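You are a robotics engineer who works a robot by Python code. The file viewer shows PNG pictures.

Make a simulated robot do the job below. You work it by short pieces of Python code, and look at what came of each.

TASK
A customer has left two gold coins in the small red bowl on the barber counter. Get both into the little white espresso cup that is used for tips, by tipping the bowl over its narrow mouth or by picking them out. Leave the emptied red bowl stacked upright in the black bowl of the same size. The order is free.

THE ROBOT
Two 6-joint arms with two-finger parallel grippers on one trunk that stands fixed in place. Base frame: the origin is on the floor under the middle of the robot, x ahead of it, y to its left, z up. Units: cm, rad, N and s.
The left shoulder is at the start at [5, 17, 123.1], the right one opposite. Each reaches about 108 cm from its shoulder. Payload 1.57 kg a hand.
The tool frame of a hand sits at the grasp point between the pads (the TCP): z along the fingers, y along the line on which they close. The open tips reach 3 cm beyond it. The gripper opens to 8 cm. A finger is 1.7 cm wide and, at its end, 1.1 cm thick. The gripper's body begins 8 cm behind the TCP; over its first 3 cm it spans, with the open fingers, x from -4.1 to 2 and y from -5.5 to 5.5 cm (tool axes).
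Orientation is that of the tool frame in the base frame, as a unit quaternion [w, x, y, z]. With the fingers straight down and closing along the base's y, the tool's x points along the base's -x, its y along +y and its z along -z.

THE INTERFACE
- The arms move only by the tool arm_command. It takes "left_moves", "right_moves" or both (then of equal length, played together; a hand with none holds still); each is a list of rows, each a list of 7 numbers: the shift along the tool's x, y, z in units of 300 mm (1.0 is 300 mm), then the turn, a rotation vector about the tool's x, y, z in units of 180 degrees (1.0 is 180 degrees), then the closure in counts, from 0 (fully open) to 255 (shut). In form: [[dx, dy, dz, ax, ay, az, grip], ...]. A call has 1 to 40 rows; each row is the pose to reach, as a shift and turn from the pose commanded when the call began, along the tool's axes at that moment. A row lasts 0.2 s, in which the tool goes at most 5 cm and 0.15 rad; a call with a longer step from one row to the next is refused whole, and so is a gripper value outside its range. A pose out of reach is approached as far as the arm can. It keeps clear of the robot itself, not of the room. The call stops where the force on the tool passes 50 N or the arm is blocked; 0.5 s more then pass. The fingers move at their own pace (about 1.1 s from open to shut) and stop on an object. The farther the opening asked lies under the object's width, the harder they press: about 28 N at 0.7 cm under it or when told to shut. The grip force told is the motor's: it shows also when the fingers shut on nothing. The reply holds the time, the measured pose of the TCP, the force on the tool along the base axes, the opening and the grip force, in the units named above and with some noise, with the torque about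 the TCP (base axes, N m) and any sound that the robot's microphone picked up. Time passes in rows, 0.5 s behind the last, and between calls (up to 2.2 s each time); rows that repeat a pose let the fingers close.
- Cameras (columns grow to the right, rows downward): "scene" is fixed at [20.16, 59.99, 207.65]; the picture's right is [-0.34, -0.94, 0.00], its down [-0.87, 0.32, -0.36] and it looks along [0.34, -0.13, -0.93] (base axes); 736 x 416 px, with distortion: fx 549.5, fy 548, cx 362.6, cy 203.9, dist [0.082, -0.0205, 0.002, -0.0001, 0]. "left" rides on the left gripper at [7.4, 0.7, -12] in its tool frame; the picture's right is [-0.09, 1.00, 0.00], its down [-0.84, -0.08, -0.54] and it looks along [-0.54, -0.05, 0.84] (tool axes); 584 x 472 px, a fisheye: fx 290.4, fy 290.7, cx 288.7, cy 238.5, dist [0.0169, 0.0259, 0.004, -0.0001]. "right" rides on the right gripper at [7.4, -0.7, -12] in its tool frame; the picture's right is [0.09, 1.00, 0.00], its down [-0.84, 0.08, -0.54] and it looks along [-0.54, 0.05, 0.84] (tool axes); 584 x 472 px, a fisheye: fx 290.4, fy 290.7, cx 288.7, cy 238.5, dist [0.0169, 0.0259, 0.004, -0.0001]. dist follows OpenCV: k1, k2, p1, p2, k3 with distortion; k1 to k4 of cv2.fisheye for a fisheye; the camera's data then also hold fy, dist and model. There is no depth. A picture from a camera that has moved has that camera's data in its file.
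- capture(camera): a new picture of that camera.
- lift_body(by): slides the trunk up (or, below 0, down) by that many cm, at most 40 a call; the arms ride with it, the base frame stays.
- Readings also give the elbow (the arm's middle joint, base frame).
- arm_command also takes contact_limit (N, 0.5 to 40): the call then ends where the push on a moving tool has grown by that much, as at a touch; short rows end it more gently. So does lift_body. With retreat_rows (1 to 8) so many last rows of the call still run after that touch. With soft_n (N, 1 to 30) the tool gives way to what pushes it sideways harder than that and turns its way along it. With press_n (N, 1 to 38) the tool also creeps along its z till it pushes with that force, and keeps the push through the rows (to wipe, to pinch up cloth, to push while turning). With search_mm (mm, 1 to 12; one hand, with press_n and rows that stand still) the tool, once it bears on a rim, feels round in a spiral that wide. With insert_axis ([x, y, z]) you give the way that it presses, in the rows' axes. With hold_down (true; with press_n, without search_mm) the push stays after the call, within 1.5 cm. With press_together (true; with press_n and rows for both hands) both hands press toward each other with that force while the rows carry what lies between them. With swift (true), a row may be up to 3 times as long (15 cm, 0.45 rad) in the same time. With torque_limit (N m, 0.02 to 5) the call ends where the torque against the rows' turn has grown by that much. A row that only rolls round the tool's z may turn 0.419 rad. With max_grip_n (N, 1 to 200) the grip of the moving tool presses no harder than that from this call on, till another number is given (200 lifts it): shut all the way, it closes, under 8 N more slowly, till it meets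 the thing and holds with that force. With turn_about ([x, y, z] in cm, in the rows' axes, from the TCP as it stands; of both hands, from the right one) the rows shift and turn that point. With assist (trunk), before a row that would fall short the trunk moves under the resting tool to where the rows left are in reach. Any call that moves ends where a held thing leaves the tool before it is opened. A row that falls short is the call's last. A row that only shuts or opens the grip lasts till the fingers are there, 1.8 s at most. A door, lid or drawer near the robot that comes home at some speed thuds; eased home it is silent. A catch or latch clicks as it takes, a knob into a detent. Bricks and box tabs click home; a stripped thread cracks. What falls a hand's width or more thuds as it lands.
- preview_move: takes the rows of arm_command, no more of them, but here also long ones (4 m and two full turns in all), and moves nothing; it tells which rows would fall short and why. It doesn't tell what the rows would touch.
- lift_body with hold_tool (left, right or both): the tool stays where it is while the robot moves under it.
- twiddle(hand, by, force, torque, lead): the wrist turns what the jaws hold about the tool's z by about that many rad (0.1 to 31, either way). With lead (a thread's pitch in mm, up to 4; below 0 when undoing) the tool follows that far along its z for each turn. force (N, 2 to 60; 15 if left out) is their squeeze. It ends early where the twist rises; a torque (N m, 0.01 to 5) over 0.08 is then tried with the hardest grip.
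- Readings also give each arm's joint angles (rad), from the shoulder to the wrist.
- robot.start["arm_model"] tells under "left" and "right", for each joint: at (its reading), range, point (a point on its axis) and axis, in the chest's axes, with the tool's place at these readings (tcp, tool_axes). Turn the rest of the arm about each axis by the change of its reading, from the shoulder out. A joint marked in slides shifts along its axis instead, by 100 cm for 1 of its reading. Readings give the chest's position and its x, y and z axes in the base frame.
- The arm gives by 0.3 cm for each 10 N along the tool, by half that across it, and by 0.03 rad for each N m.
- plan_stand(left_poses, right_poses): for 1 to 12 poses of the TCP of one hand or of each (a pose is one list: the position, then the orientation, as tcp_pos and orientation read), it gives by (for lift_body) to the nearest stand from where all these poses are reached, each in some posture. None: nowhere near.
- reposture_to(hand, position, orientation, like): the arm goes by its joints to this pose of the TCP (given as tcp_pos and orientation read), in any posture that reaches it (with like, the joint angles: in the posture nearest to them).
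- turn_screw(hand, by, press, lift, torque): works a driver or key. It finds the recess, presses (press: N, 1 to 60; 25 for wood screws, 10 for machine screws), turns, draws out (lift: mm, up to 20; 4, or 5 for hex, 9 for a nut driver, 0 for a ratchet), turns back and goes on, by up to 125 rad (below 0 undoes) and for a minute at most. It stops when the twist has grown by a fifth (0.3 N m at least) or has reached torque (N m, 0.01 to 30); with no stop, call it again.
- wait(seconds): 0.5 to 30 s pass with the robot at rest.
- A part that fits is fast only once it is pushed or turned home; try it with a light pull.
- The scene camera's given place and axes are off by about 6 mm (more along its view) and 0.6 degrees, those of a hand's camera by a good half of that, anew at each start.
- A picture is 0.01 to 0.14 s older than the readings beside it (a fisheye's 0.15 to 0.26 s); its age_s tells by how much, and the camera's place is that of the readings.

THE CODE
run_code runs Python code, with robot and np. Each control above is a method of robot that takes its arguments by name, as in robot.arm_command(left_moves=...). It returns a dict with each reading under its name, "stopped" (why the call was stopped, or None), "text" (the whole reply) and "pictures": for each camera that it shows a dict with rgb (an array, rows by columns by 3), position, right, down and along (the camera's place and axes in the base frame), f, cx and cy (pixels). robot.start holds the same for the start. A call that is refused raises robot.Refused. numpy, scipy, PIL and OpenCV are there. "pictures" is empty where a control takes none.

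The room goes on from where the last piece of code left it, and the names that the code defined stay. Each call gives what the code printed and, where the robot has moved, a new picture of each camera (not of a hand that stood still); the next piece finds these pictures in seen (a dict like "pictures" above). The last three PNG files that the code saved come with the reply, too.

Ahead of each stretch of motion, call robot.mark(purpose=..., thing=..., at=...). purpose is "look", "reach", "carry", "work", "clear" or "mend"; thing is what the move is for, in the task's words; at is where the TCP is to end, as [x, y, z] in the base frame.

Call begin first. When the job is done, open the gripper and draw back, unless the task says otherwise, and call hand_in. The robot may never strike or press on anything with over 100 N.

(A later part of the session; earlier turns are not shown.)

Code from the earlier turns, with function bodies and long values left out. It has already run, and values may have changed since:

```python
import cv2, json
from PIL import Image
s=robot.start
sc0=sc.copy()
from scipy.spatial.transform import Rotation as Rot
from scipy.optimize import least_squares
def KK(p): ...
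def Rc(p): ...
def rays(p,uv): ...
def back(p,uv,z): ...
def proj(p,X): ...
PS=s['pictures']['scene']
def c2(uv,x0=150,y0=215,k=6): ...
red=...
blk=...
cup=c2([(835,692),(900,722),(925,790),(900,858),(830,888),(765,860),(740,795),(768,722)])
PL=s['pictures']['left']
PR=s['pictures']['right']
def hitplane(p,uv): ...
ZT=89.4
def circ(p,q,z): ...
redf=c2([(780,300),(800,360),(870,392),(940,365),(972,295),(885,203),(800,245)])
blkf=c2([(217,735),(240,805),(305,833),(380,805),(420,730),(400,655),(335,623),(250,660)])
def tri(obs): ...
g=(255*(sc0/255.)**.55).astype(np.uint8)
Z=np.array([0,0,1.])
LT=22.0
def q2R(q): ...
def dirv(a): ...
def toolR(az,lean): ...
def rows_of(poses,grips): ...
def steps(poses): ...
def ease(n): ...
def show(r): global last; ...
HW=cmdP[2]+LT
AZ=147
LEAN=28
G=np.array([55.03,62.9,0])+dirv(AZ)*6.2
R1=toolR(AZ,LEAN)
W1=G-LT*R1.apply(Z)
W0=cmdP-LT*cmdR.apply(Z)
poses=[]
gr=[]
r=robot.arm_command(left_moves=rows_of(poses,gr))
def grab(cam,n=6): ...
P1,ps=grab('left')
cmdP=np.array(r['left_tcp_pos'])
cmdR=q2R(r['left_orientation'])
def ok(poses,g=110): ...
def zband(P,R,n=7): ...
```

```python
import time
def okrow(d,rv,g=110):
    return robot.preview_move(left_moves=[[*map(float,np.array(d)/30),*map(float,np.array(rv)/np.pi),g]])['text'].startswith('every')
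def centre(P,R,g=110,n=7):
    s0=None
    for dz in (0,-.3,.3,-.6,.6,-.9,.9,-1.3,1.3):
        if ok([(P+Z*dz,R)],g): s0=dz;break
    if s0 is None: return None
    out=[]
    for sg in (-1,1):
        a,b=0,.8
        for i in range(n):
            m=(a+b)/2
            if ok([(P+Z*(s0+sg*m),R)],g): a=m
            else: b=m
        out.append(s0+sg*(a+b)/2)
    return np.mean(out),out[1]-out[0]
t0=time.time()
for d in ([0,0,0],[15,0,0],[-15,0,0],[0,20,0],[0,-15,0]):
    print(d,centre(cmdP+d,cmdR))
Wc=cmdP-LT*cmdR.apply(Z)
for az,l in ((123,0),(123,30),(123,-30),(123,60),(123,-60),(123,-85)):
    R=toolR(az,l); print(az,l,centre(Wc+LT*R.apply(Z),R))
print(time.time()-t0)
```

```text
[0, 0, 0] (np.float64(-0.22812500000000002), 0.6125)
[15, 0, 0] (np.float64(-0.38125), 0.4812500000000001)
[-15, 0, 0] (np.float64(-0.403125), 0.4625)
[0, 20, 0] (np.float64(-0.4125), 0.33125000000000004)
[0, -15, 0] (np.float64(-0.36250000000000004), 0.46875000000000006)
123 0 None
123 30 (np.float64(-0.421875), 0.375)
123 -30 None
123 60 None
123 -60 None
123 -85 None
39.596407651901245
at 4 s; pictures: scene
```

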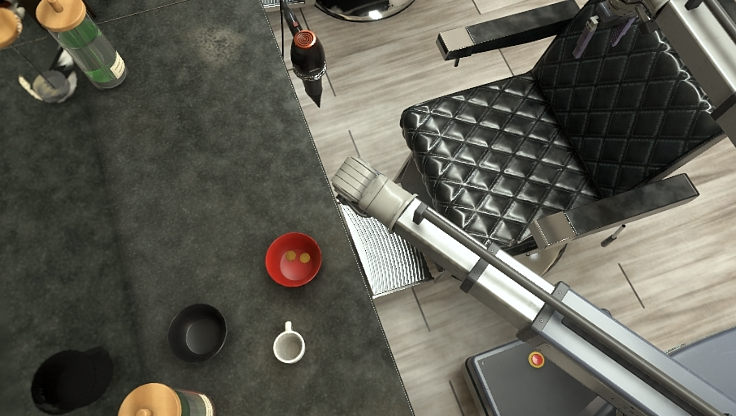

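```python
def centre2(path,g=110,n=7):
    if not ok(path,g): return robot.preview_move(left_moves=rows_of(path,g))['text'][:160]
    P,R=path[-1];out=[]
    for sg in (-1,1):
        a,b=0,.8
        for i in range(n):
            m=(a+b)/2
            if ok(path+[(P+Z*sg*m,R)],g): a=m
            else: b=m
        out.append(sg*(a+b)/2)
    return round(np.mean(out),3),round(out[1]-out[0],3)
P0=cmdP-Z*.228
for d in ([15,0,0],[-15,0,0],[0,20,0],[0,-15,0]):
    print(d,centre2([(P0,cmdR),(P0+d,cmdR)]))
Wc=P0-LT*cmdR.apply(Z)
for a in (-16,20,-50,-90):
    n=int(abs(a)/4)
    path=[(P0,cmdR)]
    for t in np.arange(1,n+1)/n:
        R=cmdR*Rot.from_rotvec([np.radians(a*t),0,0]); path.append((Wc+LT*R.apply(Z),R))
    print(a,path[-1][1].apply(Z),centre2(path))
```

```text
[15, 0, 0] (np.float64(-0.088), 0.606)
[-15, 0, 0] (np.float64(-0.122), 0.6)
[0, 20, 0] (np.float64(-0.113), 0.606)
[0, -15, 0] (np.float64(-0.075), 0.606)
-16 [ 0.006 -0.009 -1.   ] (np.float64(-0.131), 0.594)
20 [ 0.333 -0.495 -0.803] (np.float64(-0.15), 0.644)
-50 [-0.308  0.456 -0.835] (np.float64(-0.272), 0.663)
-90 [-0.536  0.795 -0.286] left hand would fall short: row 14, 16, 17, 18 (row 14: the arm can't take that pose from this posture; short by 1.0 cm and 0.035 rad; another posture of the ar
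at 4 s; pictures: scene
```

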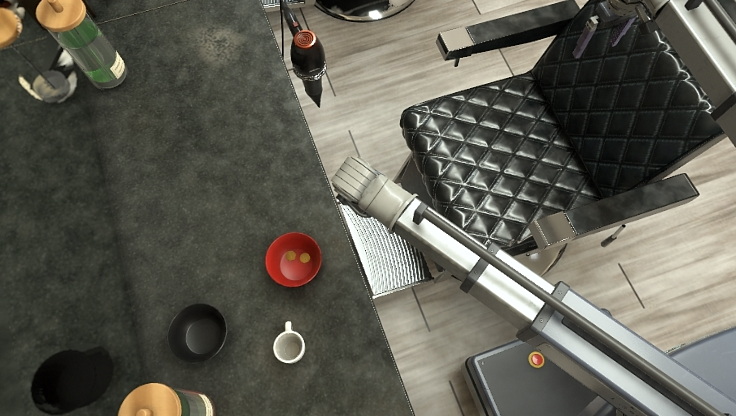

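```python
wv=np.array([0,0.12,-21.54])
P0=cmdP-Z*.33
Wc=P0+cmdR.apply(wv)
A=[];b=[]
for ax,a in ((0,-16),(0,20),(0,-50),(0,-80),(0,-104),(1,20),(1,-20),(1,-50),(2,80)):
    n=max(1,int(abs(a)/4))
    path=[(P0,cmdR)]
    for t in np.arange(1,n+1)/n:
        R=cmdR*Rot.from_rotvec(np.eye(3)[ax]*np.radians(a*t)); path.append((Wc-R.apply(wv),R))
    c=centre2(path,n=6); print(ax,a,c)
    if not isinstance(c,str): A.append([*R.as_matrix()[2],1]); b.append(-c[0])
sol=np.linalg.lstsq(np.array(A),np.array(b),rcond=None)[0]; print(sol,np.array(A)@sol-b)
wv=wv+sol[:3]; print(wv)
red1=c2([(180,600),(200,510),(260,405),(350,315),(450,247),(560,204),(660,188),(750,196),(850,250),(855,603),(780,690),(680,762),(560,815),(420,836),(300,807),(215,735)],440,180)
def rimres(p,q,c,r):
    X=back(p,q,c[2]); return np.linalg.norm(X[:,:2]-c[:2],axis=1)-r
f=least_squares(lambda a:np.r_[rimres(PS,red,a[:3],a[3]),rimres(P1,red1,a[:3],a[3])],[55,63,94,5.9]); print(f.x,f.fun)
print(tri([(PS,c2((845,245))),(P1,c2((373,489),440,180))]))
print(tri([(PS,c2((930,257))),(P1,c2((352,346),440,180))]))
```

```text
0 -16 (np.float64(-0.019), 0.6)
0 20 (np.float64(-0.012), 0.663)
0 -50 (np.float64(-0.019), 0.65)
0 -80 (np.float64(0.194), 0.725)
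0 -104 (np.float64(0.388), 0.813)
1 20 (np.float64(-0.019), 0.625)
1 -20 (np.float64(-0.019), 0.625)
1 -50 (np.float64(-0.019), 0.675)
2 80 (np.float64(-0.119), 0.625)
[-0.117 -0.027 -0.436 -0.365] [ 0.052 -0.011 -0.035 -0.     0.015 -0.022  0.055 -0.022 -0.032]
[ -0.117   0.093 -21.976]
[55.337 63.016 94.319  5.74 ] [ 0.027  0.096  0.174  0.351  0.466  0.565  0.574  0.326  0.08  -0.059
 -0.272 -0.158  0.099  0.036 -0.073 -0.217 -0.291 -0.369 -0.397 -0.398
 -0.429 -0.323 -0.242 -0.161  0.012  0.196  0.211  0.176]
(array([57.565, 63.393, 90.151]), [array([-0.6, -1.4]), array([ 2. , -2.8])])
(array([55.984, 60.629, 90.497]), [array([-0.8, -1.5]), array([ 2.2, -3.6])])
at 4 s; pictures: scene
```

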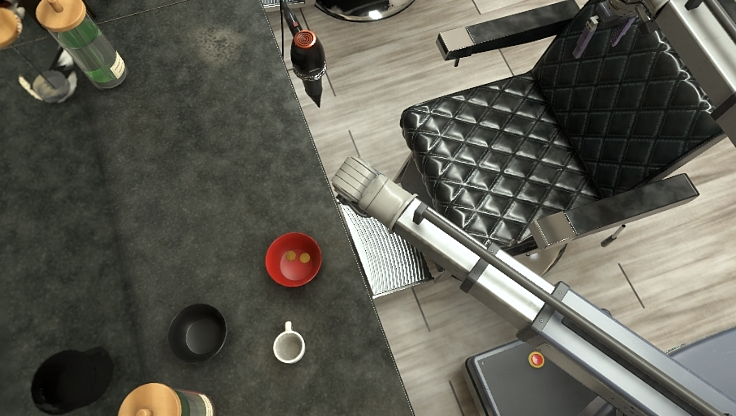

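```python
wv=np.array([-0.05,0.05,-21.98])
c=circ(P1,red1,94.3);print(c,rimres(P1,red1,np.r_[c[:2],94.3],c[2]))
fl=c2([(606,225),(636,270),(650,330),(640,400),(600,465),(540,515),(470,545),(430,552)],440,180)
for z in (89.5,90,90.5): print(z,circ(P1,fl,z),np.linalg.norm(back(P1,fl,z)[:,:2]-c[:2],axis=1))
im=cv2.resize(P1['rgb'][180:340,440:584],None,fx=6,fy=6,interpolation=cv2.INTER_CUBIC).astype(float)
m=((im[...,0]-im[...,1])/(im[...,0]+im[...,1]+10)>0.27).astype(np.uint8)
cs=max(cv2.findContours(m,cv2.RETR_EXTERNAL,cv2.CHAIN_APPROX_NONE)[0],key=len)[:,0]
cs=cs[cs[:,0]<850]
v=(255*(im/255)**.6).astype(np.uint8).copy()
for x,y in cs[::8]: cv2.circle(v,(int(x),int(y)),1,(0,255,0),-1)
Image.fromarray(v).save('a.png')
sil=c2(cs[(cs[:,1]<500)&(cs[:,0]<720)],440,180)
for z in np.arange(89.5,94.4,.4): print(round(z,1),np.linalg.norm(back(P1,sil,z)[:,:2]-c[:2],axis=1).min().round(2))
```

```text
[55.68  63.033  5.591] [-0.001  0.006 -0.007 -0.051 -0.034 -0.027  0.009  0.057  0.062 -0.01
 -0.032 -0.067 -0.01   0.072  0.034  0.001]
89.5 [55.795 63.621  3.415] [3.323 3.432 3.627 3.878 4.002 4.023 3.969 3.913]
90 [55.709 63.199  3.343] [3.343 3.315 3.363 3.485 3.528 3.52  3.49  3.47 ]
90.5 [55.623 62.776  3.271] [3.413 3.252 3.145 3.119 3.062 3.016 3.017 3.042]
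89.5 3.42
89.9 3.69
90.3 3.97
90.7 4.24
91.1 4.51
91.5 4.77
91.9 5.01
92.3 5.11
92.7 5.2
93.1 5.31
93.5 5.43
93.9 5.58
94.3 5.74
at 4 s; pictures: a.png
```

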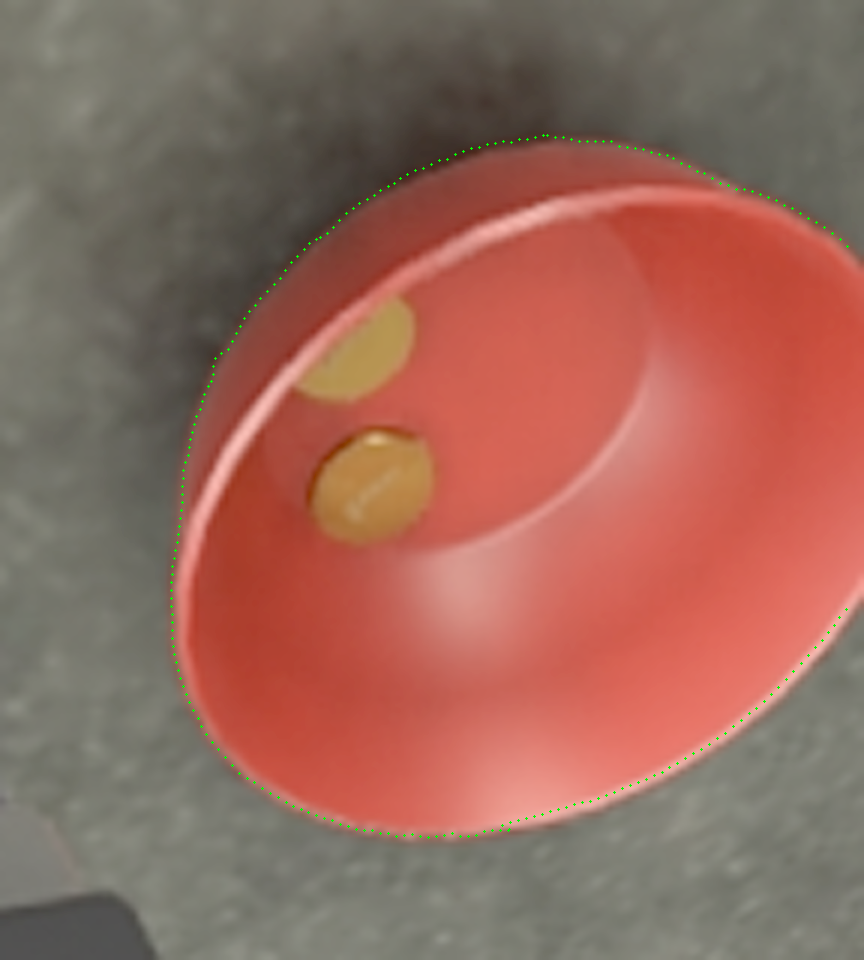

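```python
def shifted(path,dz): return [(P+Z*dz,R) for P,R in path]
def band(path,g):
    good=[dz for dz in np.arange(-.7,.71,.05) if ok(shifted(path,dz),g)]
    return (min(good),max(good)) if good else None
def wpath(W1,az0,l0,az1,l1,n):
    W0=cmdP+cmdR.apply(wv); E=toolR(az0,l0).inv()*cmdR; out=[]
    for t in ease(n):
        W=W0+(np.r_[W1[:2],W0[2]]-W0)*t
        R=toolR(az0+(az1-az0)*t,l0+(l1-l0)*t)*Rot.from_rotvec(E.as_rotvec()*(1-t))
        out.append((W-R.apply(wv),R))
    return out
def go(path,g,**k):
    global cmdP,cmdR
    r=robot.arm_command(left_moves=rows_of(path,g),**k); show(r)
    cmdP,cmdR=path[-1]
    print('cmd',cmdP,'err',np.array(r['left_tcp_pos'])-cmdP,(q2R(r['left_orientation'])*cmdR.inv()).as_rotvec())
    return r
LEAN=16
G=np.array([55.6,63.1,0])+dirv(AZ)*5.95
path=wpath(G+toolR(AZ,LEAN).apply(wv),123.7,16.6,AZ,LEAN,10)
gr=list(np.linspace(75,110,10))
bd=band(path,gr); print(bd,steps(path))
assert bd and bd[1]-bd[0]>.35
path=shifted(path,np.mean(bd))
robot.mark(purpose='reach',thing='small red bowl',at=[float(G[0]),float(G[1]),95.2])
r=go(path,gr)
P2,_=grab('left'); r2=r
Image.fromarray(P2['rgb']).resize((1460,1180),Image.BICUBIC).save('a.png')
```

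```text
(np.float64(-0.44999999999999973), np.float64(-0.34999999999999964)) (np.float64(3.574763562556264), 0.05950040220185869)
Traceback (most recent call last):
  File "code12", line 24, in <module>
    assert bd and bd[1]-bd[0]>.35
           ^^^^^^^^^^^^^^^^^^^^^^
AssertionError
at 4 s; pictures: scene
```

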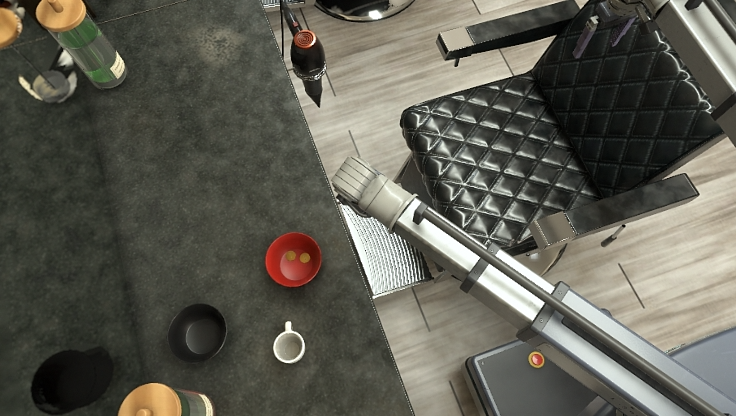

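```python
pp=[(cmdP-Z*.33,cmdR)]+shifted(path,-.4)
for i in (1,2,3,5,7,9,11): print(i,centre2(pp[:i],n=6))
for dz in (-.6,-.5,-.3,-.2): print(dz,robot.preview_move(left_moves=rows_of(shifted(path,dz),gr))['text'][:150])
```

```text
1 (np.float64(0.025), 0.613)
2 (np.float64(0.069), 0.6)
3 (np.float64(0.044), 0.6)
5 (np.float64(0.05), 0.613)
7 (np.float64(-0.013), 0.613)
9 (np.float64(-0.031), 0.6)
11 (np.float64(-0.069), 0.625)
-0.6 left hand would fall short: row 1, 2 (row 1: the arm can't take that pose from this posture; short by 0.5 cm and 0.0 rad; another posture of the arm r
-0.5 left hand would fall short: row 1 (row 1: the arm can't take that pose from this posture; short by 0.4 cm and 0.0 rad; another posture of the arm reac
-0.3 left hand would fall short: row 7, 8, 9, 10 (row 7: the arm can't take that pose from this posture; short by 3.3 cm and 0.052 rad; no clear posture re
-0.2 left hand would fall short: row 4, 5, 6, 7, 8, 9, 10 (row 4: the arm can't take that pose from this posture; short by 1.1 cm and 0.017 rad; no clear p
at 4 s; pictures: scene
```

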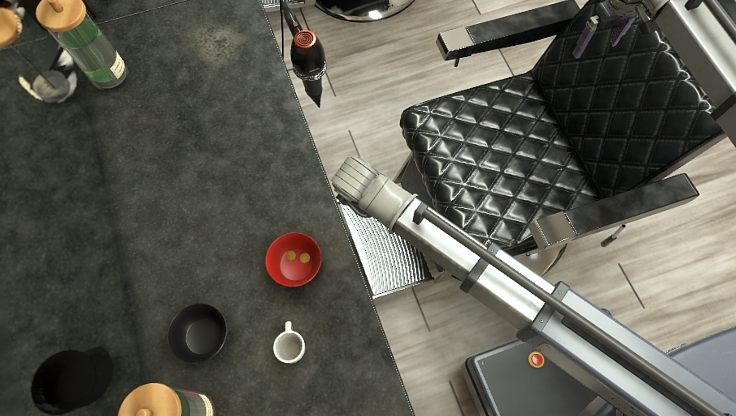

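```python
def centre3(path,g=110,n=6):
    P,R=path[-1] if path else (cmdP,cmdR)
    h=np.array([.45,0,0]); s0=None
    for dz in (0,-.1,.1,-.2,.2,-.3,.3,-.4,.4,-.5,.5):
        if ok(path+[(P+h+Z*dz,R)],g): s0=dz;break
    if s0 is None: return None
    out=[]
    for sg in (-1,1):
        a,b=0,.4
        for i in range(n):
            m=(a+b)/2
            if ok(path+[(P+h+Z*(s0+sg*m),R)],g): a=m
            else: b=m
        out.append(s0+sg*(a+b)/2)
    return float(round(np.mean(out),3)),float(round(out[1]-out[0],3))
print(0,centre3([]))
for i in (1,3,5,7,9,11): print(i,centre3(pp[:i]))
Wc=P0+cmdR.apply(wv)
for d in ([15,0,0],[-15,0,0],[0,20,0],[0,-15,0]):
    print(d,centre3([(P0,cmdR),(P0+d,cmdR)]))
for ax,a in ((0,-16),(0,20),(0,-50),(0,-80),(0,-104),(1,20),(1,-20),(1,-50),(2,80),(2,-80)):
    n=max(1,int(abs(a)/3.5))
    pa=[(P0,cmdR)]
    for t in np.arange(1,n+1)/n:
        R=cmdR*Rot.from_rotvec(np.eye(3)[ax]*np.radians(a*t)); pa.append((Wc-R.apply(wv),R))
    print(ax,a,centre3(pa))
```

```text
0 (-0.184, 0.425)
1 (0.025, 0.519)
3 (0.038, 0.519)
5 (0.056, 0.519)
7 (-0.009, 0.525)
9 (-0.031, 0.519)
11 (-0.072, 0.525)
[15, 0, 0] (-0.006, 0.519)
[-15, 0, 0] (-0.003, 0.512)
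[0, 20, 0] (-0.05, 0.519)
[0, -15, 0] (0.009, 0.525)
0 -16 (-0.016, 0.5)
0 20 (-0.056, 0.594)
0 -50 (-0.141, 0.513)
0 -80 (-0.075, 0.644)
0 -104 (-0.05, 0.694)
1 20 (-0.062, 0.544)
1 -20 (-0.031, 0.556)
1 -50 (-0.122, 0.55)
2 80 (-0.131, 0.519)
2 -80 (-0.15, 0.494)
at 4 s; pictures: scene
```

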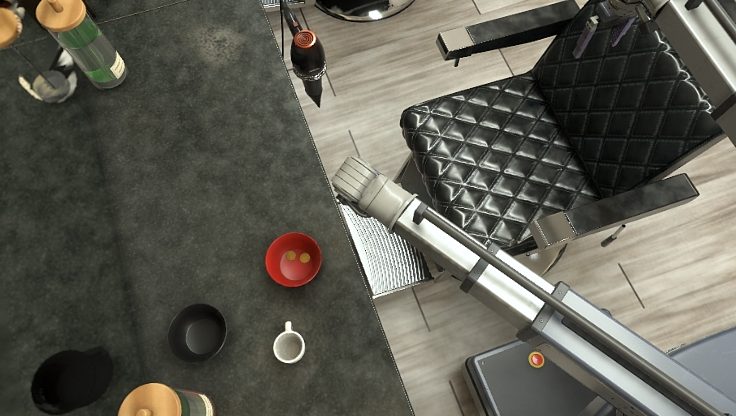

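```python
for st in (-.2,-.1,-.05,-.02,-.01,0,.01,.02,.05):
    pa=[(P0,cmdR)]+[(P0+Z*st*i+np.array([0,.5*i,0]),cmdR) for i in range(1,40)]
    t=robot.preview_move(left_moves=rows_of(pa,110))['text']; print(st,t[t.find('('):][:110] if '(' in t else t)
for n in (1,5,20,38):
    print(n,centre3([(P0,cmdR)]*n), centre3([(P0,cmdR)]+[(P0+[0,20*i/n,0],cmdR) for i in range(1,n+1)]))
for dz in np.arange(-.7,.2,.05):
    print(round(dz,2),ok([(cmdP-Z*.25,cmdR),(cmdP+Z*dz,cmdR),(cmdP+Z*dz+[0,4,0],cmdR)]),end='; ')
```

```text
-0.2 (row 3: the arm can't take that pose from this posture; short by 0.6 cm and 0.0 rad; no clear posture reaches 
-0.1 (row 4: the arm can't take that pose from this posture; short by 0.6 cm and 0.0 rad; no clear posture reaches 
-0.05 (row 9: the arm can't take that pose from this posture; short by 0.6 cm and 0.0 rad; no clear posture reaches 
-0.02 (row 24: the arm can't take that pose from this posture; short by 0.6 cm and 0.0 rad; no clear posture reaches
-0.01 every row is in reach
0 every row is in reach
0.01 (row 13: the arm can't take that pose from this posture; short by 0.6 cm and 0.0 rad; no clear posture reaches
0.02 (row 10: the arm can't take that pose from this posture; short by 0.6 cm and 0.0 rad; no clear posture reaches
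0.05 (row 6: the arm can't take that pose from this posture; short by 0.6 cm and 0.0 rad; no clear posture reaches 
1 (0.025, 0.519) (-0.05, 0.519)
5 (0.044, 0.519) (-0.05, 0.519)
20 (-0.013, 0.531) (-0.166, 0.463)
38 (-0.006, 0.519) (-0.175, 0.444)
-0.7 False; -0.65 False; -0.6 False; -0.55 True; -0.5 True; -0.45 True; -0.4 True; -0.35 True; -0.3 True; -0.25 True; -0.2 True; -0.15 True; -0.1 True; -0.05 True; 0.0 False; 0.05 False; 0.1 False; 0.15 False;
at 4 s; pictures: scene
```

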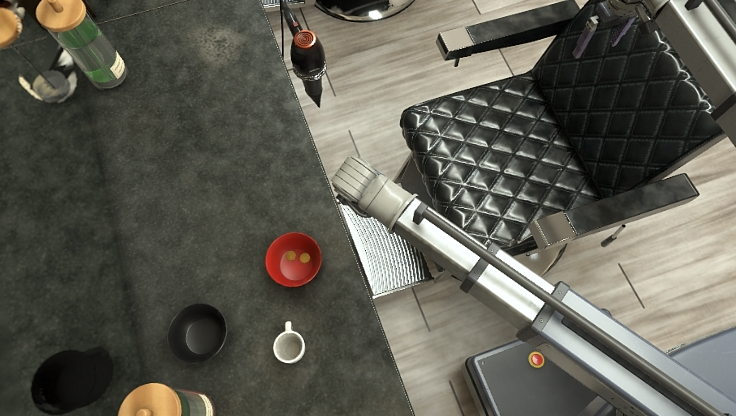

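```python
def level(path,g,z0=0.,every=4):
    gg=g if np.isscalar(g) else g[-1]
    n=len(path); off=np.full(n,float(z0)); prev=0
    mk=lambda o:[(P+Z*d,R) for (P,R),d in zip(path,o)]
    for i in sorted(set(list(range(0,n,every))+[n-1])):
        c=centre3(mk(off)[:i+1],gg,n=4)
        if c is None: print('no centre at',i); continue
        if i==0: off+=c[0]
        else: off+=c[0]*np.clip((np.arange(n)-prev)/(i-prev),0,1)
        prev=i
    ramp=np.clip(np.arange(n)/2,0,1)
    good=[round(float(d),2) for d in np.arange(-.3,.31,.05) if ok(mk(off+d*ramp),g)]
    print('off',off,'good',good)
    return mk(off+np.mean(good)*ramp),good
pl,good=level(path,gr,z0=-.3,every=3)
assert len(good)>=5
robot.mark(purpose='reach',thing='small red bowl',at=[float(G[0]),float(G[1]),95.2])
r=go(pl,gr)
P2,_=grab('left'); r2=r
Image.fromarray(P2['rgb']).resize((1460,1180),Image.BICUBIC).save('a.png')
```

```text
off [-0.3   -0.325 -0.35  -0.375 -0.392 -0.408 -0.425 -0.433 -0.442 -0.45 ] good [-0.3, -0.25, -0.2, -0.15, -0.1, -0.05, -0.0, 0.05, 0.1]
time_s: 6.1
left_tcp_pos: [50.45, 66.32, 101.85]
left_orientation: [0.067, -0.472, 0.871, -0.121]
left_contact_force: [-0.2, -0.1, -0.4]
left_moment: [-0.02, -0.01, 0.0]
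left_grip_width: 4.63
left_grasp_force: 0.1
left_joint angles: [0.915, 0.0, 0.117, 0.147, 0.276, -1.548, 0.077]
left_elbow: [39.11, 61.52, 123.07]
right_tcp_pos: [79.33, -17.0, 100.97]
right_contact_force: [0.1, 0.8, 0.2]
left joints allow a turn about the tool's z of: [2.967, -2.793]
trunk travel left (down, up): [-73.6, 23.4]
chest position: [0.04, 0.01, 122.98]
cmd [ 50.61   66.341 101.226] err [-0.16  -0.021  0.624] [ 0.003  0.    -0.001]
at 6 s; pictures: scene, left, a.png
```

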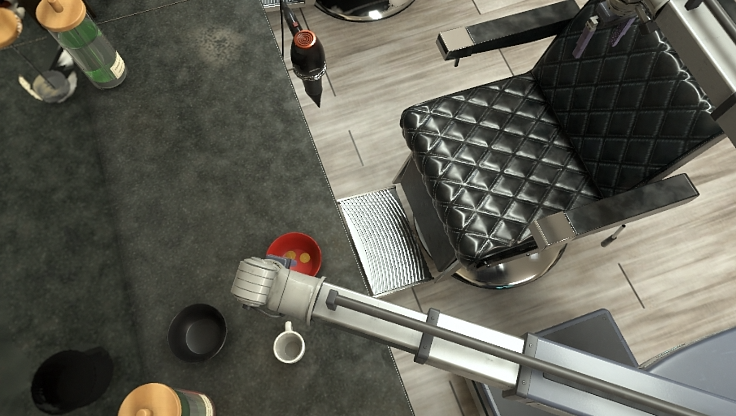

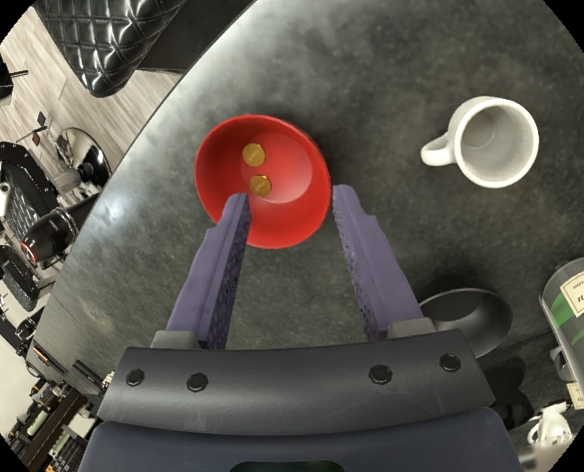

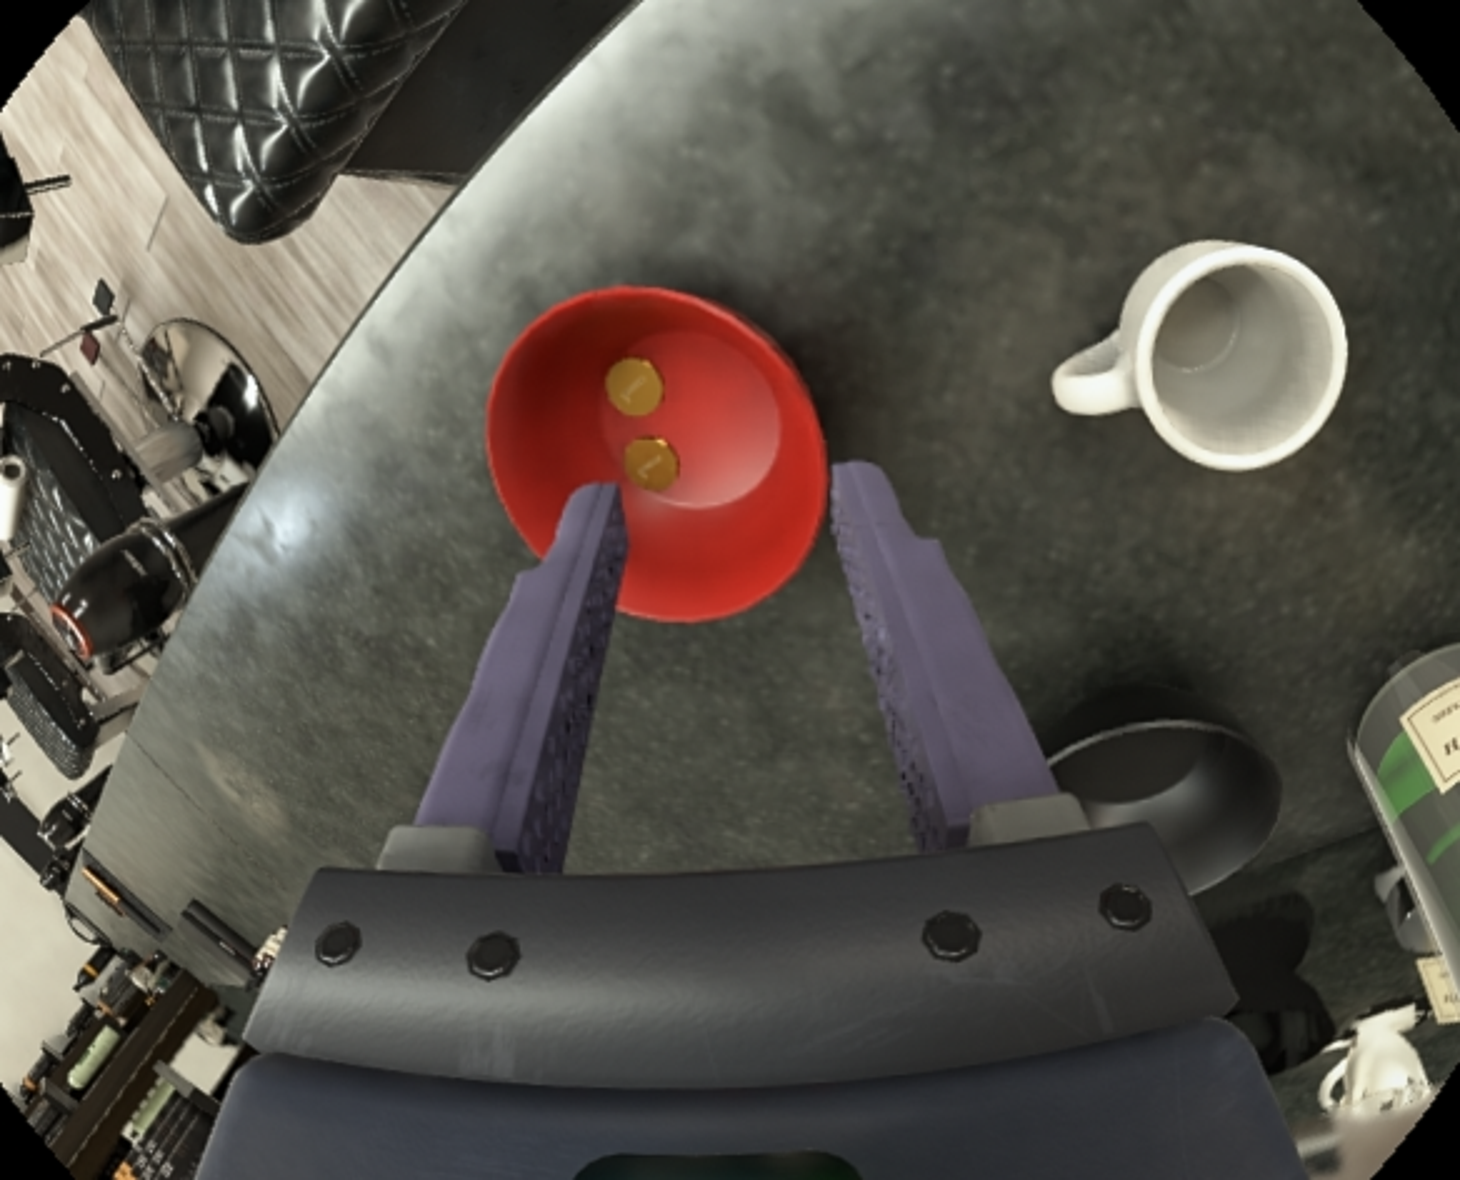

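```python
from scipy.ndimage import map_coordinates, gaussian_filter
def k25(uv): return (np.array(uv,float)+.5)/2.5-.5
def edge_refine(img,pts,cen,w=2.5):
    out=[]
    for q in pts:
        d=(q-cen)/np.linalg.norm(q-cen); ts=np.arange(-w,w+.01,.1)
        v=map_coordinates(img,[q[1]+ts*d[1],q[0]+ts*d[0]],order=3,mode='nearest')
        out.append(q+d*ts[np.argmin(np.gradient(v))])
    return np.array(out)
def ell(pts,n=48):
    (cx,cy),(a,b),an=cv2.fitEllipse(np.array(pts,np.float32)); t=np.linspace(0,2*np.pi,n,endpoint=False); an=np.radians(an)
    return np.c_[a/2*np.cos(t),b/2*np.sin(t)]@np.array([[np.cos(an),np.sin(an)],[-np.sin(an),np.cos(an)]])+[cx,cy],np.array([cx,cy])
def redness(im): im=im.astype(float); return im[...,0]-.5*im[...,1]-.5*im[...,2]
def gray(im): return im.astype(float).mean(2)
e,c=ell(k25([(630,287),(540,320),(487,420),(510,515),(680,622),(780,585),(826,480),(800,385),(730,312)]))
red2=edge_refine(redness(P2['rgb']),e,c); red2=red2[~((red2[:,0]>210)&(red2[:,0]<252)&(red2[:,1]>200))]
red2=red2[~((red2[:,0]>285)&(red2[:,1]<175))]
e,c=ell(k25([(1250,247),(1320,285),(1346,350),(1320,425),(1240,469),(1170,442),(1135,370),(1165,285)]))
cup2=edge_refine(gray(P2['rgb']),e,c); cup2=cup2[(cup2[:,0]>505)|(cup2[:,1]>168)]
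e,c=ell(k25([(1250,265),(1310,297),(1331,350),(1305,420),(1240,454),(1180,428),(1152,365),(1180,295)]))
cup2i=edge_refine(-gray(P2['rgb']),e,c)
e,c=ell(red); redS=edge_refine(redness(sc0),e,c,2)
e,c=ell(red1); k=e[:,0]<580; red1r=edge_refine(redness(P1['rgb']),e[k],c,2); red1r=red1r[(red1r[:,1]>275)|(red1r[:,0]>566)]
e,c=ell(cup); cupS=edge_refine(gray(sc0),e,c,1.5); cupS=cupS[(cupS[:,1]>334)&((cupS-c)@[.8,.6]<2)]
cupSi=edge_refine(-gray(sc0),c+(e-c)*.86,c,1.5)
blk2=k25([(1055,758),(1100,733),(1160,721),(1220,729),(1265,755),(1281,795),(1265,845),(1225,880)])
def adj(p,e):
    q=dict(p); R=Rc(p); q['position']=p['position']+R@e[:3]; R=R@Rot.from_rotvec(e[3:]).as_matrix()
    q['right'],q['down'],q['along']=R.T; return q
def res(x):
    S=adj(PS,x[:6]);A1=adj(P1,x[6:12]);A2=adj(P2,x[6:12])
    rc,rr=x[12:15],x[15]; cc,co,ci=x[16:19],x[19],x[20]; k1,k2=x[21:24],x[24:27]; bc=np.r_[x[27:29],rc[2]]
    o=[rimres(S,redS,rc,rr)/.25,rimres(A1,red1r,rc,rr)/.15,rimres(A1,red1[1:7],rc,rr-.13)/.12,rimres(A2,red2,rc,rr)/.1,
       rimres(S,cupS,cc,co)/.25,rimres(S,cupSi,cc,ci)/.25,rimres(A2,cup2,cc,co)/.1,rimres(A2,cup2i,cc,ci)/.1,
       rimres(S,blk,bc,rr-.05)/.15,rimres(A2,blk2,bc,rr-.05)/.15,
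       (proj(S,[k1,k2])-c2([(845,245),(930,257)])).ravel()/.4,(proj(A1,[k1,k2])-c2([(373,489),(352,346)],440,180)).ravel()/.8,
       (proj(A2,[k1,k2])-k25([(652,464),(635,387)])).ravel()/.6,
       x[:3]/[.5,.5,.8],x[3:6]/.008,x[6:9]/.25,x[9:12]/.005]
    return np.concatenate(o)
x0=np.r_[np.zeros(12),55.5,63,94.3,5.8,38,69,96,3.1,2.7,57.5,63.4,90.2,56,60.6,90.2,47,85.5]
f=least_squares(res,x0,loss='soft_l1'); x=f.x; sd=np.sqrt(np.diag(np.linalg.inv(f.jac.T@f.jac)))
for n,a,b in (('scene',0,6),('hand',6,12),('red',12,16),('cup',16,21),('coins',21,27),('blk',27,29)): print(n,x[a:b],sd[a:b])
print(np.sqrt(np.mean(f.fun**2)))
print('nominal red',circ(P2,red2,x[14]),'cup',circ(P2,cup2i,x[18]))
Tp=np.array(r2['left_tcp_pos']);TR=q2R(r2['left_orientation'])
v=cv2.resize(P2['rgb'][100:300,180:400],None,fx=5,fy=5,interpolation=cv2.INTER_CUBIC)
for cam,col in ((P2,(0,255,0)),(adj(P2,x[6:12]),(0,255,255))):
    for sy in (-1,1):
        for sx in (-.85,.85):
            for zz in (3,2,1,0,-1,-2,-3):
                u=(proj(cam,Tp+TR.apply([sx,sy*2.315,zz]))[0]-[180,100]+.5)*5-.5; cv2.circle(v,tuple(int(a) for a in u),2,col,-1)
Image.fromarray(v).save('a.png')
```

```text
scene [ 0.037 -0.04  -1.793 -0.002 -0.014 -0.   ] [0.468 0.448 0.834 0.004 0.005 0.005]
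hand [ 0.274 -0.094 -0.04   0.008 -0.002  0.003] [0.279 0.263 0.254 0.007 0.004 0.004]
red [55.848 64.832 92.425  6.128] [0.343 0.32  0.289 0.044]
cup [38.269 71.157 92.977  3.188  2.739] [0.277 0.306 0.342 0.04  0.032]
coins [58.223 65.385 87.84  56.549 62.519 88.056] [0.373 0.34  0.326 0.357 0.322 0.323]
blk [47.578 88.143] [0.362 0.423]
0.3459766478645218
nominal red [56.314 64.961  6.182] cup [38.551 71.189  2.756]
at 6 s; pictures: a.png
```

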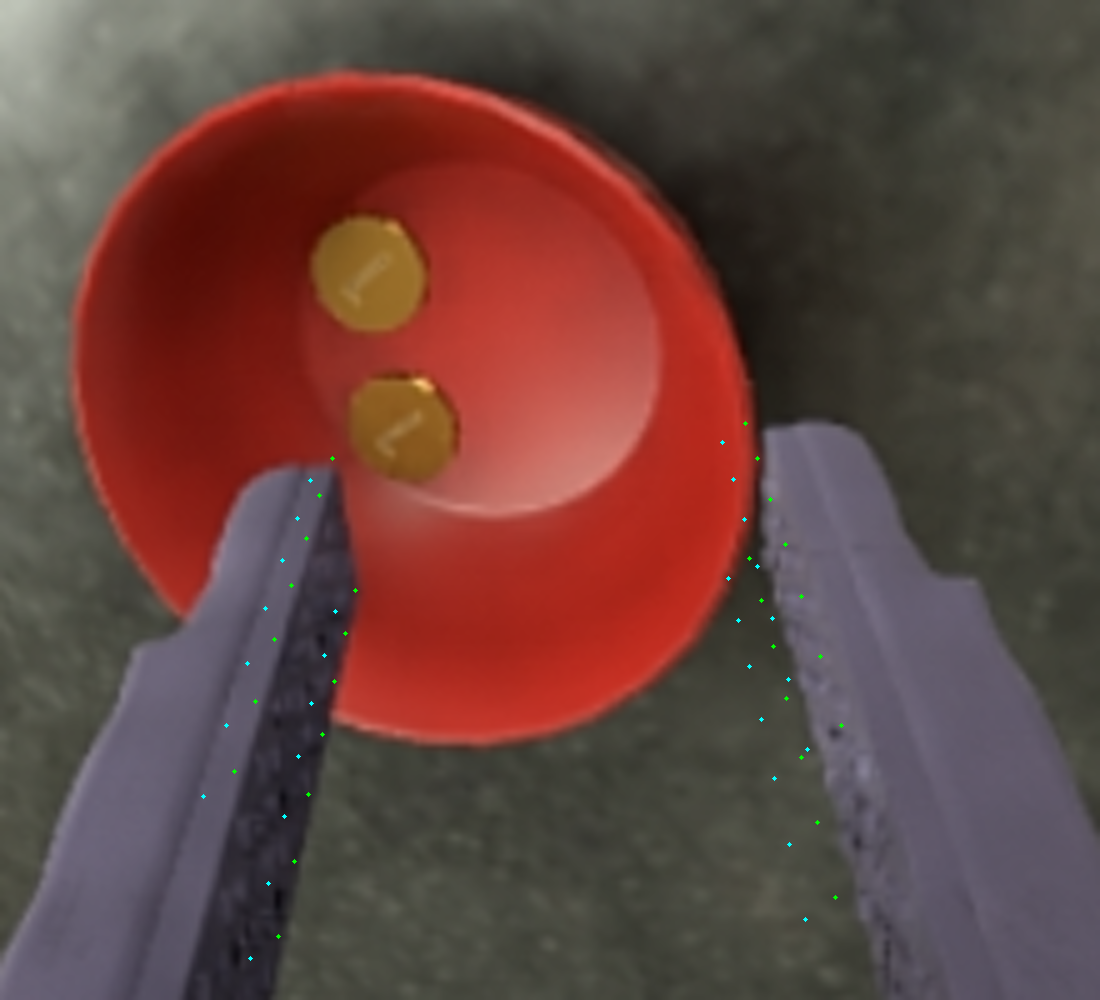

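```python
def track(a,b,uv,guess,hw=7,sr=14):
    f=lambda im:cv2.resize((im[...,2].astype(np.float32)-im[...,1]+.15*im[...,2]*(im[...,2]>im[...,1].astype(int)+4)).clip(0,None).astype(np.float32),None,fx=4,fy=4,interpolation=cv2.INTER_CUBIC)
    return None
v=np.vstack([cv2.resize(p['rgb'][175:245,170:430],None,fx=6,fy=6,interpolation=cv2.INTER_CUBIC) for p in (PL,P1,P2)])
Image.fromarray(v).save('a.png')
v=cv2.resize((255*(P2['rgb'][300:400,110:480]/255.)**.6).astype(np.uint8),None,fx=4,fy=4,interpolation=cv2.INTER_CUBIC)
Image.fromarray(v).save('b.png')
```

```text
at 6 s; pictures: a.png, b.png
```

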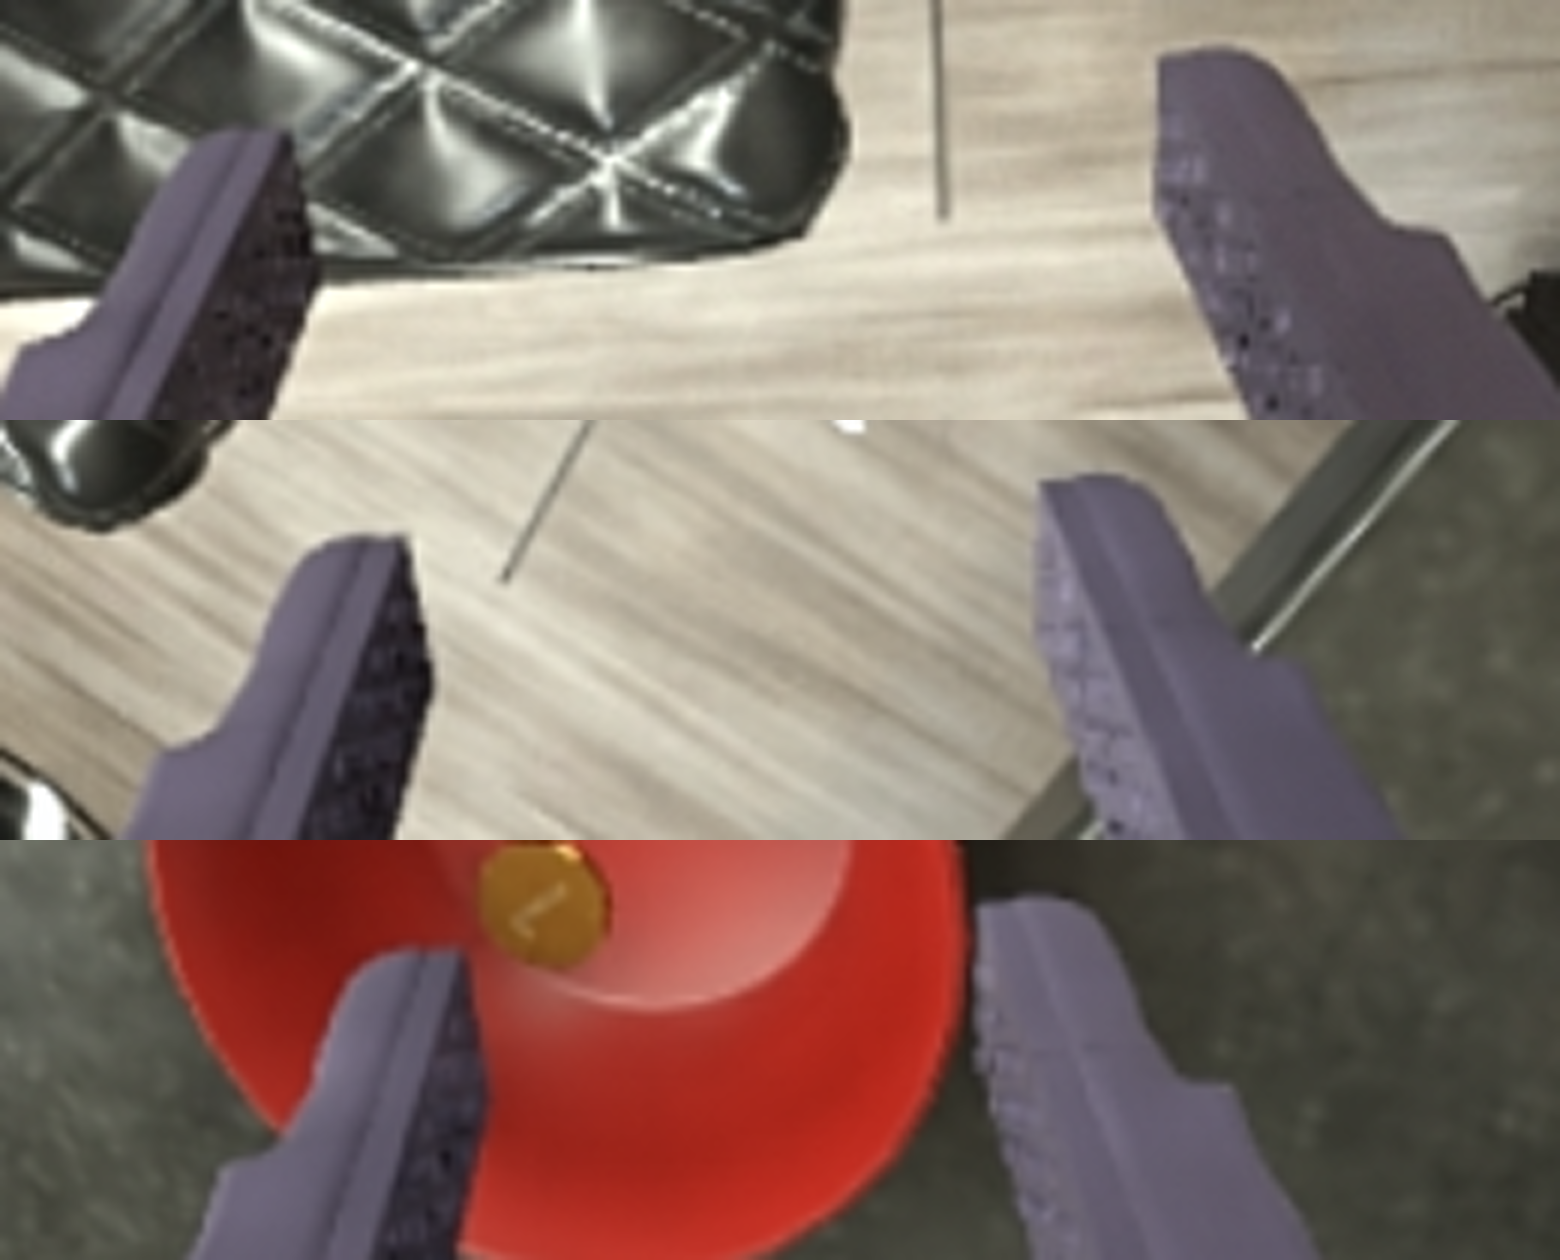

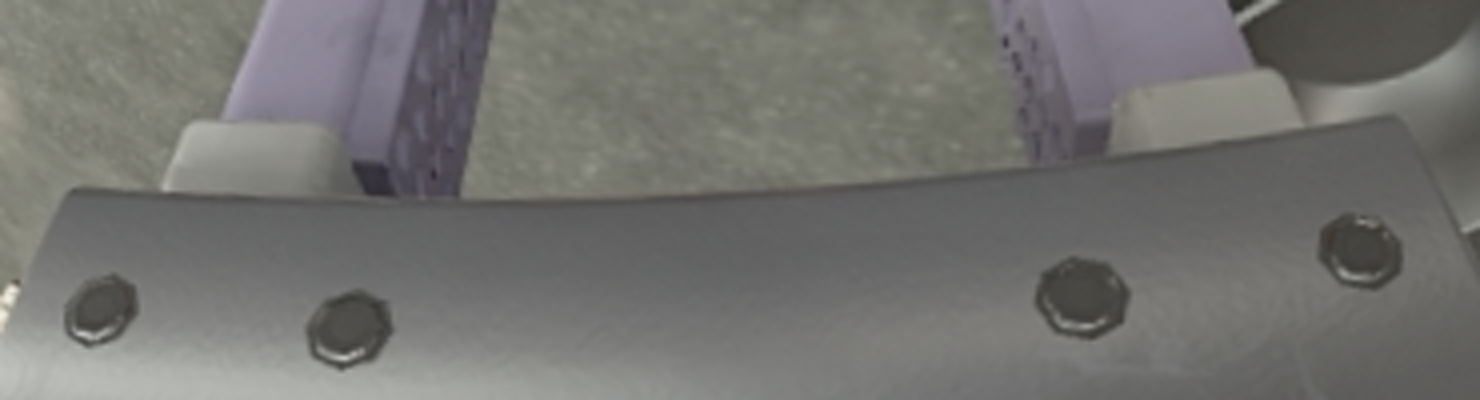

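```python
TC=dict(P2); TC['position']=TR.inv().apply(P2['position']-Tp)
for k in ('right','down','along'): TC[k]=TR.inv().apply(P2[k])
print(TC['position'])
ws=[8.01,5.71,4.63]
near=[c2(np.array(a)-[0,420*i],170,175) for i,a in enumerate([[(290,131),(1158,58)],[(406,537),(1039,482)],[(463,948),(978,905)]])]
far=[c2(np.array(a)-[0,420*i],170,175) for i,a in enumerate([[(322,280),(1153,208)],[(435,685),(1036,630)],[(489,1095),(976,1052)]])]
root=c2([(387,165),(1076,122)],110,300,4); scr=c2([(349,329),(1082,298),(101,310),(1360,252)],110,300,4)
# texture matches on the counter plane
def ortho(p,z,xr=(25,95),yr=(52,95),k=8):
    gx,gy=np.meshgrid(np.arange(*xr,1/k),np.arange(*yr,1/k)); u=proj(p,np.c_[gx.ravel(),gy.ravel(),np.full(gx.size,z)]).reshape(*gx.shape,2).astype(np.float32)
    return cv2.remap(p['rgb'],u[...,0],u[...,1],cv2.INTER_CUBIC)
PS=dict(PS);PS['rgb']=sc0
cams={'S':adj(PS,x[:6]),'1':adj(P1,x[6:12]),'2':adj(P2,x[6:12])}
O={k:ortho(p,87.5) for k,p in cams.items()}
Image.fromarray(np.vstack(list(O.values()))).save('a.png')
H={k:(gaussian_filter(gray(o),1.2)-gaussian_filter(gray(o),6)).astype(np.float32) for k,o in O.items()}
M={}
for a,b in (('1','2'),('S','2'),('S','1')):
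    L=[]
    for i in range(30,H[a].shape[0]-30,16):
        for j in range(30,H[a].shape[1]-30,16):
            t=H[a][i-18:i+19,j-18:j+19]; u=H[b][i-28:i+29,j-28:j+29]
            if abs(t).max()>14 or t.std()<.3: continue
            m=cv2.matchTemplate(u,t,cv2.TM_CCOEFF_NORMED); m=cv2.resize(m,None,fx=5,fy=5,interpolation=cv2.INTER_CUBIC); _,mx,_,l=cv2.minMaxLoc(m)
            if mx>.65:
                d=(np.array(l)+.5)/5-.5-10
                L.append(np.r_[proj(cams[a],[25+j/8,52+i/8,87.5])[0],proj(cams[b],[25+(j+d[0])/8,52+(i+d[1])/8,87.5])[0],d/8])
    M[a,b]=np.array(L); print(a,b,len(L),np.median(M[a,b][:,4:],0) if L else '')
def fing(e,g):
    T=adj(TC,e); hw,tz,y0=g[:3]; o=[]
    for w,n_,f_ in zip(ws,near,far):
        o+=[(proj(T,[[hw,-w/2-y0,tz],[hw,w/2+y0,tz]])-n_).ravel()/.6,(proj(T,[[-hw,-w/2-y0,tz],[-hw,w/2+y0,tz]])-f_).ravel()/1.]
    o+=[(proj(T,[[g[3],-2.315-y0,g[4]],[g[3],2.315+y0,g[4]]])-root).ravel()/.8]
    o+=[(proj(T,[[2,-g[5],g[6]],[2,g[5],g[6]],[2,-g[7],g[8]],[2,g[7],g[8]]])-scr).ravel()/.6,[(hw-.85)/.1,(tz-3)/.15,y0/.1]]
    return np.concatenate(o)
def res2(x):
    C={'S':adj(PS,x[:6]),'1':adj(P1,x[6:12]),'2':adj(P2,x[6:12])}; o=[res(x),fing(x[6:12],x[29:38])]
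    for (a,b),L in M.items():
        if len(L): o.append((back(C[a],L[:,:2],x[38])-back(C[b],L[:,2:4],x[38]))[:,:2].ravel()/.2)
    return np.concatenate(o)
f=least_squares(res2,np.r_[x[:29],.85,3,0,.85,-6,2,-8.5,3.5,-8.5,87.4],loss='soft_l1'); x=f.x; sd=np.sqrt(np.diag(np.linalg.inv(f.jac.T@f.jac)))
for n,a,b in (('scene',0,6),('hand',6,12),('red',12,16),('cup',16,21),('coins',21,27),('blk',27,29),('fing',29,38),('ZT',38,39)): print(n,x[a:b],sd[a:b])
print(np.sqrt(np.mean(f.fun**2)),fing(x[6:12],x[29:38]))
```

```text
[  7.019   0.655 -11.923]
1 2 29 [-0.2  0.2]
S 2 141 [-0.175 -0.075]
S 1 59 [-0.025 -0.45 ]
scene [ 0.326  0.051 -2.426  0.003 -0.016  0.003] [0.389 0.343 0.229 0.003 0.003 0.002]
hand [-0.085  0.018 -0.09   0.001 -0.005  0.007] [0.015 0.077 0.207 0.002 0.001 0.001]
red [56.311 64.788 92.615  6.166] [0.127 0.067 0.229 0.022]
cup [38.671 71.171 93.122  3.201  2.752] [0.093 0.086 0.247 0.027 0.019]
coins [58.727 65.354 88.012 57.039 62.477 88.201] [0.151 0.088 0.272 0.143 0.081 0.27 ]
blk [48.049 88.26 ] [0.134 0.131]
fing [ 0.794  2.948  0.105  0.703 -7.054  1.82  -9.156  3.311 -9.161] [0.021 0.148 0.044 0.066 0.157 0.038 0.166 0.064 0.167]
ZT [87.385] [0.238]
0.4232858632835251 [ 0.717  0.174  0.154 -1.67   0.708 -0.658  0.454 -0.865  0.77   0.349
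 -0.209 -0.472  0.501 -0.004  0.756  0.29   0.433  1.148  0.817 -0.12
  0.427  0.8    1.619  0.688  0.234  0.142  0.34  -0.178 -1.202  0.795
 -1.149 -0.741 -0.5    1.727 -0.537 -1.276 -0.555 -0.348  1.051]
at 6 s; pictures: a.png
```

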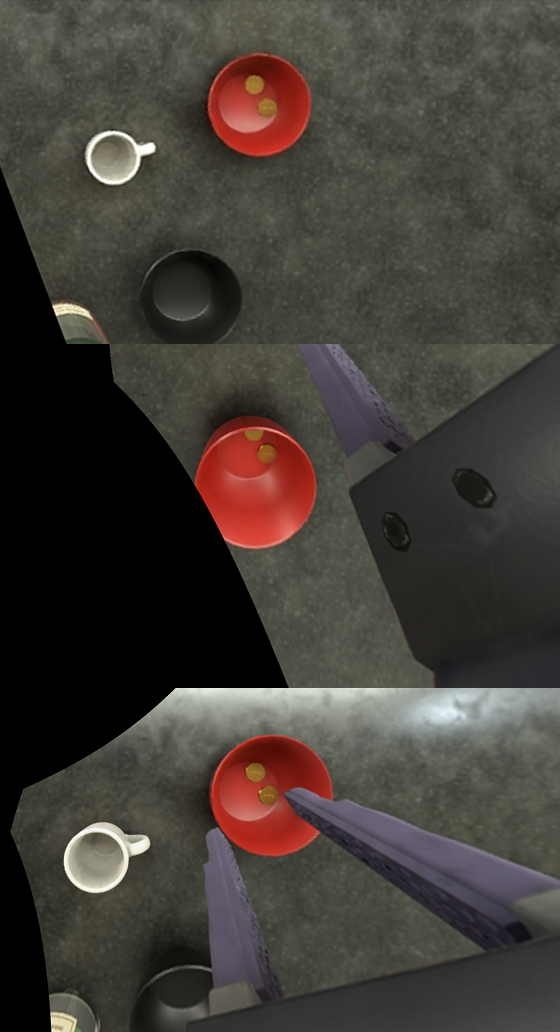

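```python
def mount(r,p):
    R=q2R(r['left_orientation']); return R.inv().apply(p['position']-np.array(r['left_tcp_pos'])), R.inv().as_matrix()@Rc(p)
print(mount(s,PL))
print(list(r2['pictures']))
if 'left' in r2['pictures']: print(mount(r2,r2['pictures']['left']),r2['pictures']['left']['position'])
print(mount(r2,P2),P2['position'])
c=robot.capture(camera='left'); print(c['pictures']['left']['position'],c['pictures']['left']['age_s'])
```

```text
(array([  7.332,   0.721, -11.857]), array([[-0.094, -0.836, -0.541],
       [ 0.996, -0.08 , -0.049],
       [-0.002, -0.544,  0.839]]))
[]
(array([  7.019,   0.655, -11.923]), array([[-0.092, -0.839, -0.537],
       [ 0.996, -0.078, -0.05 ],
       [-0.   , -0.539,  0.842]])) [ 43.34  62.54 113.12]
[ 43.34  62.54 113.12] 0.23
at 6 s; pictures: none, as the robot has not moved
```

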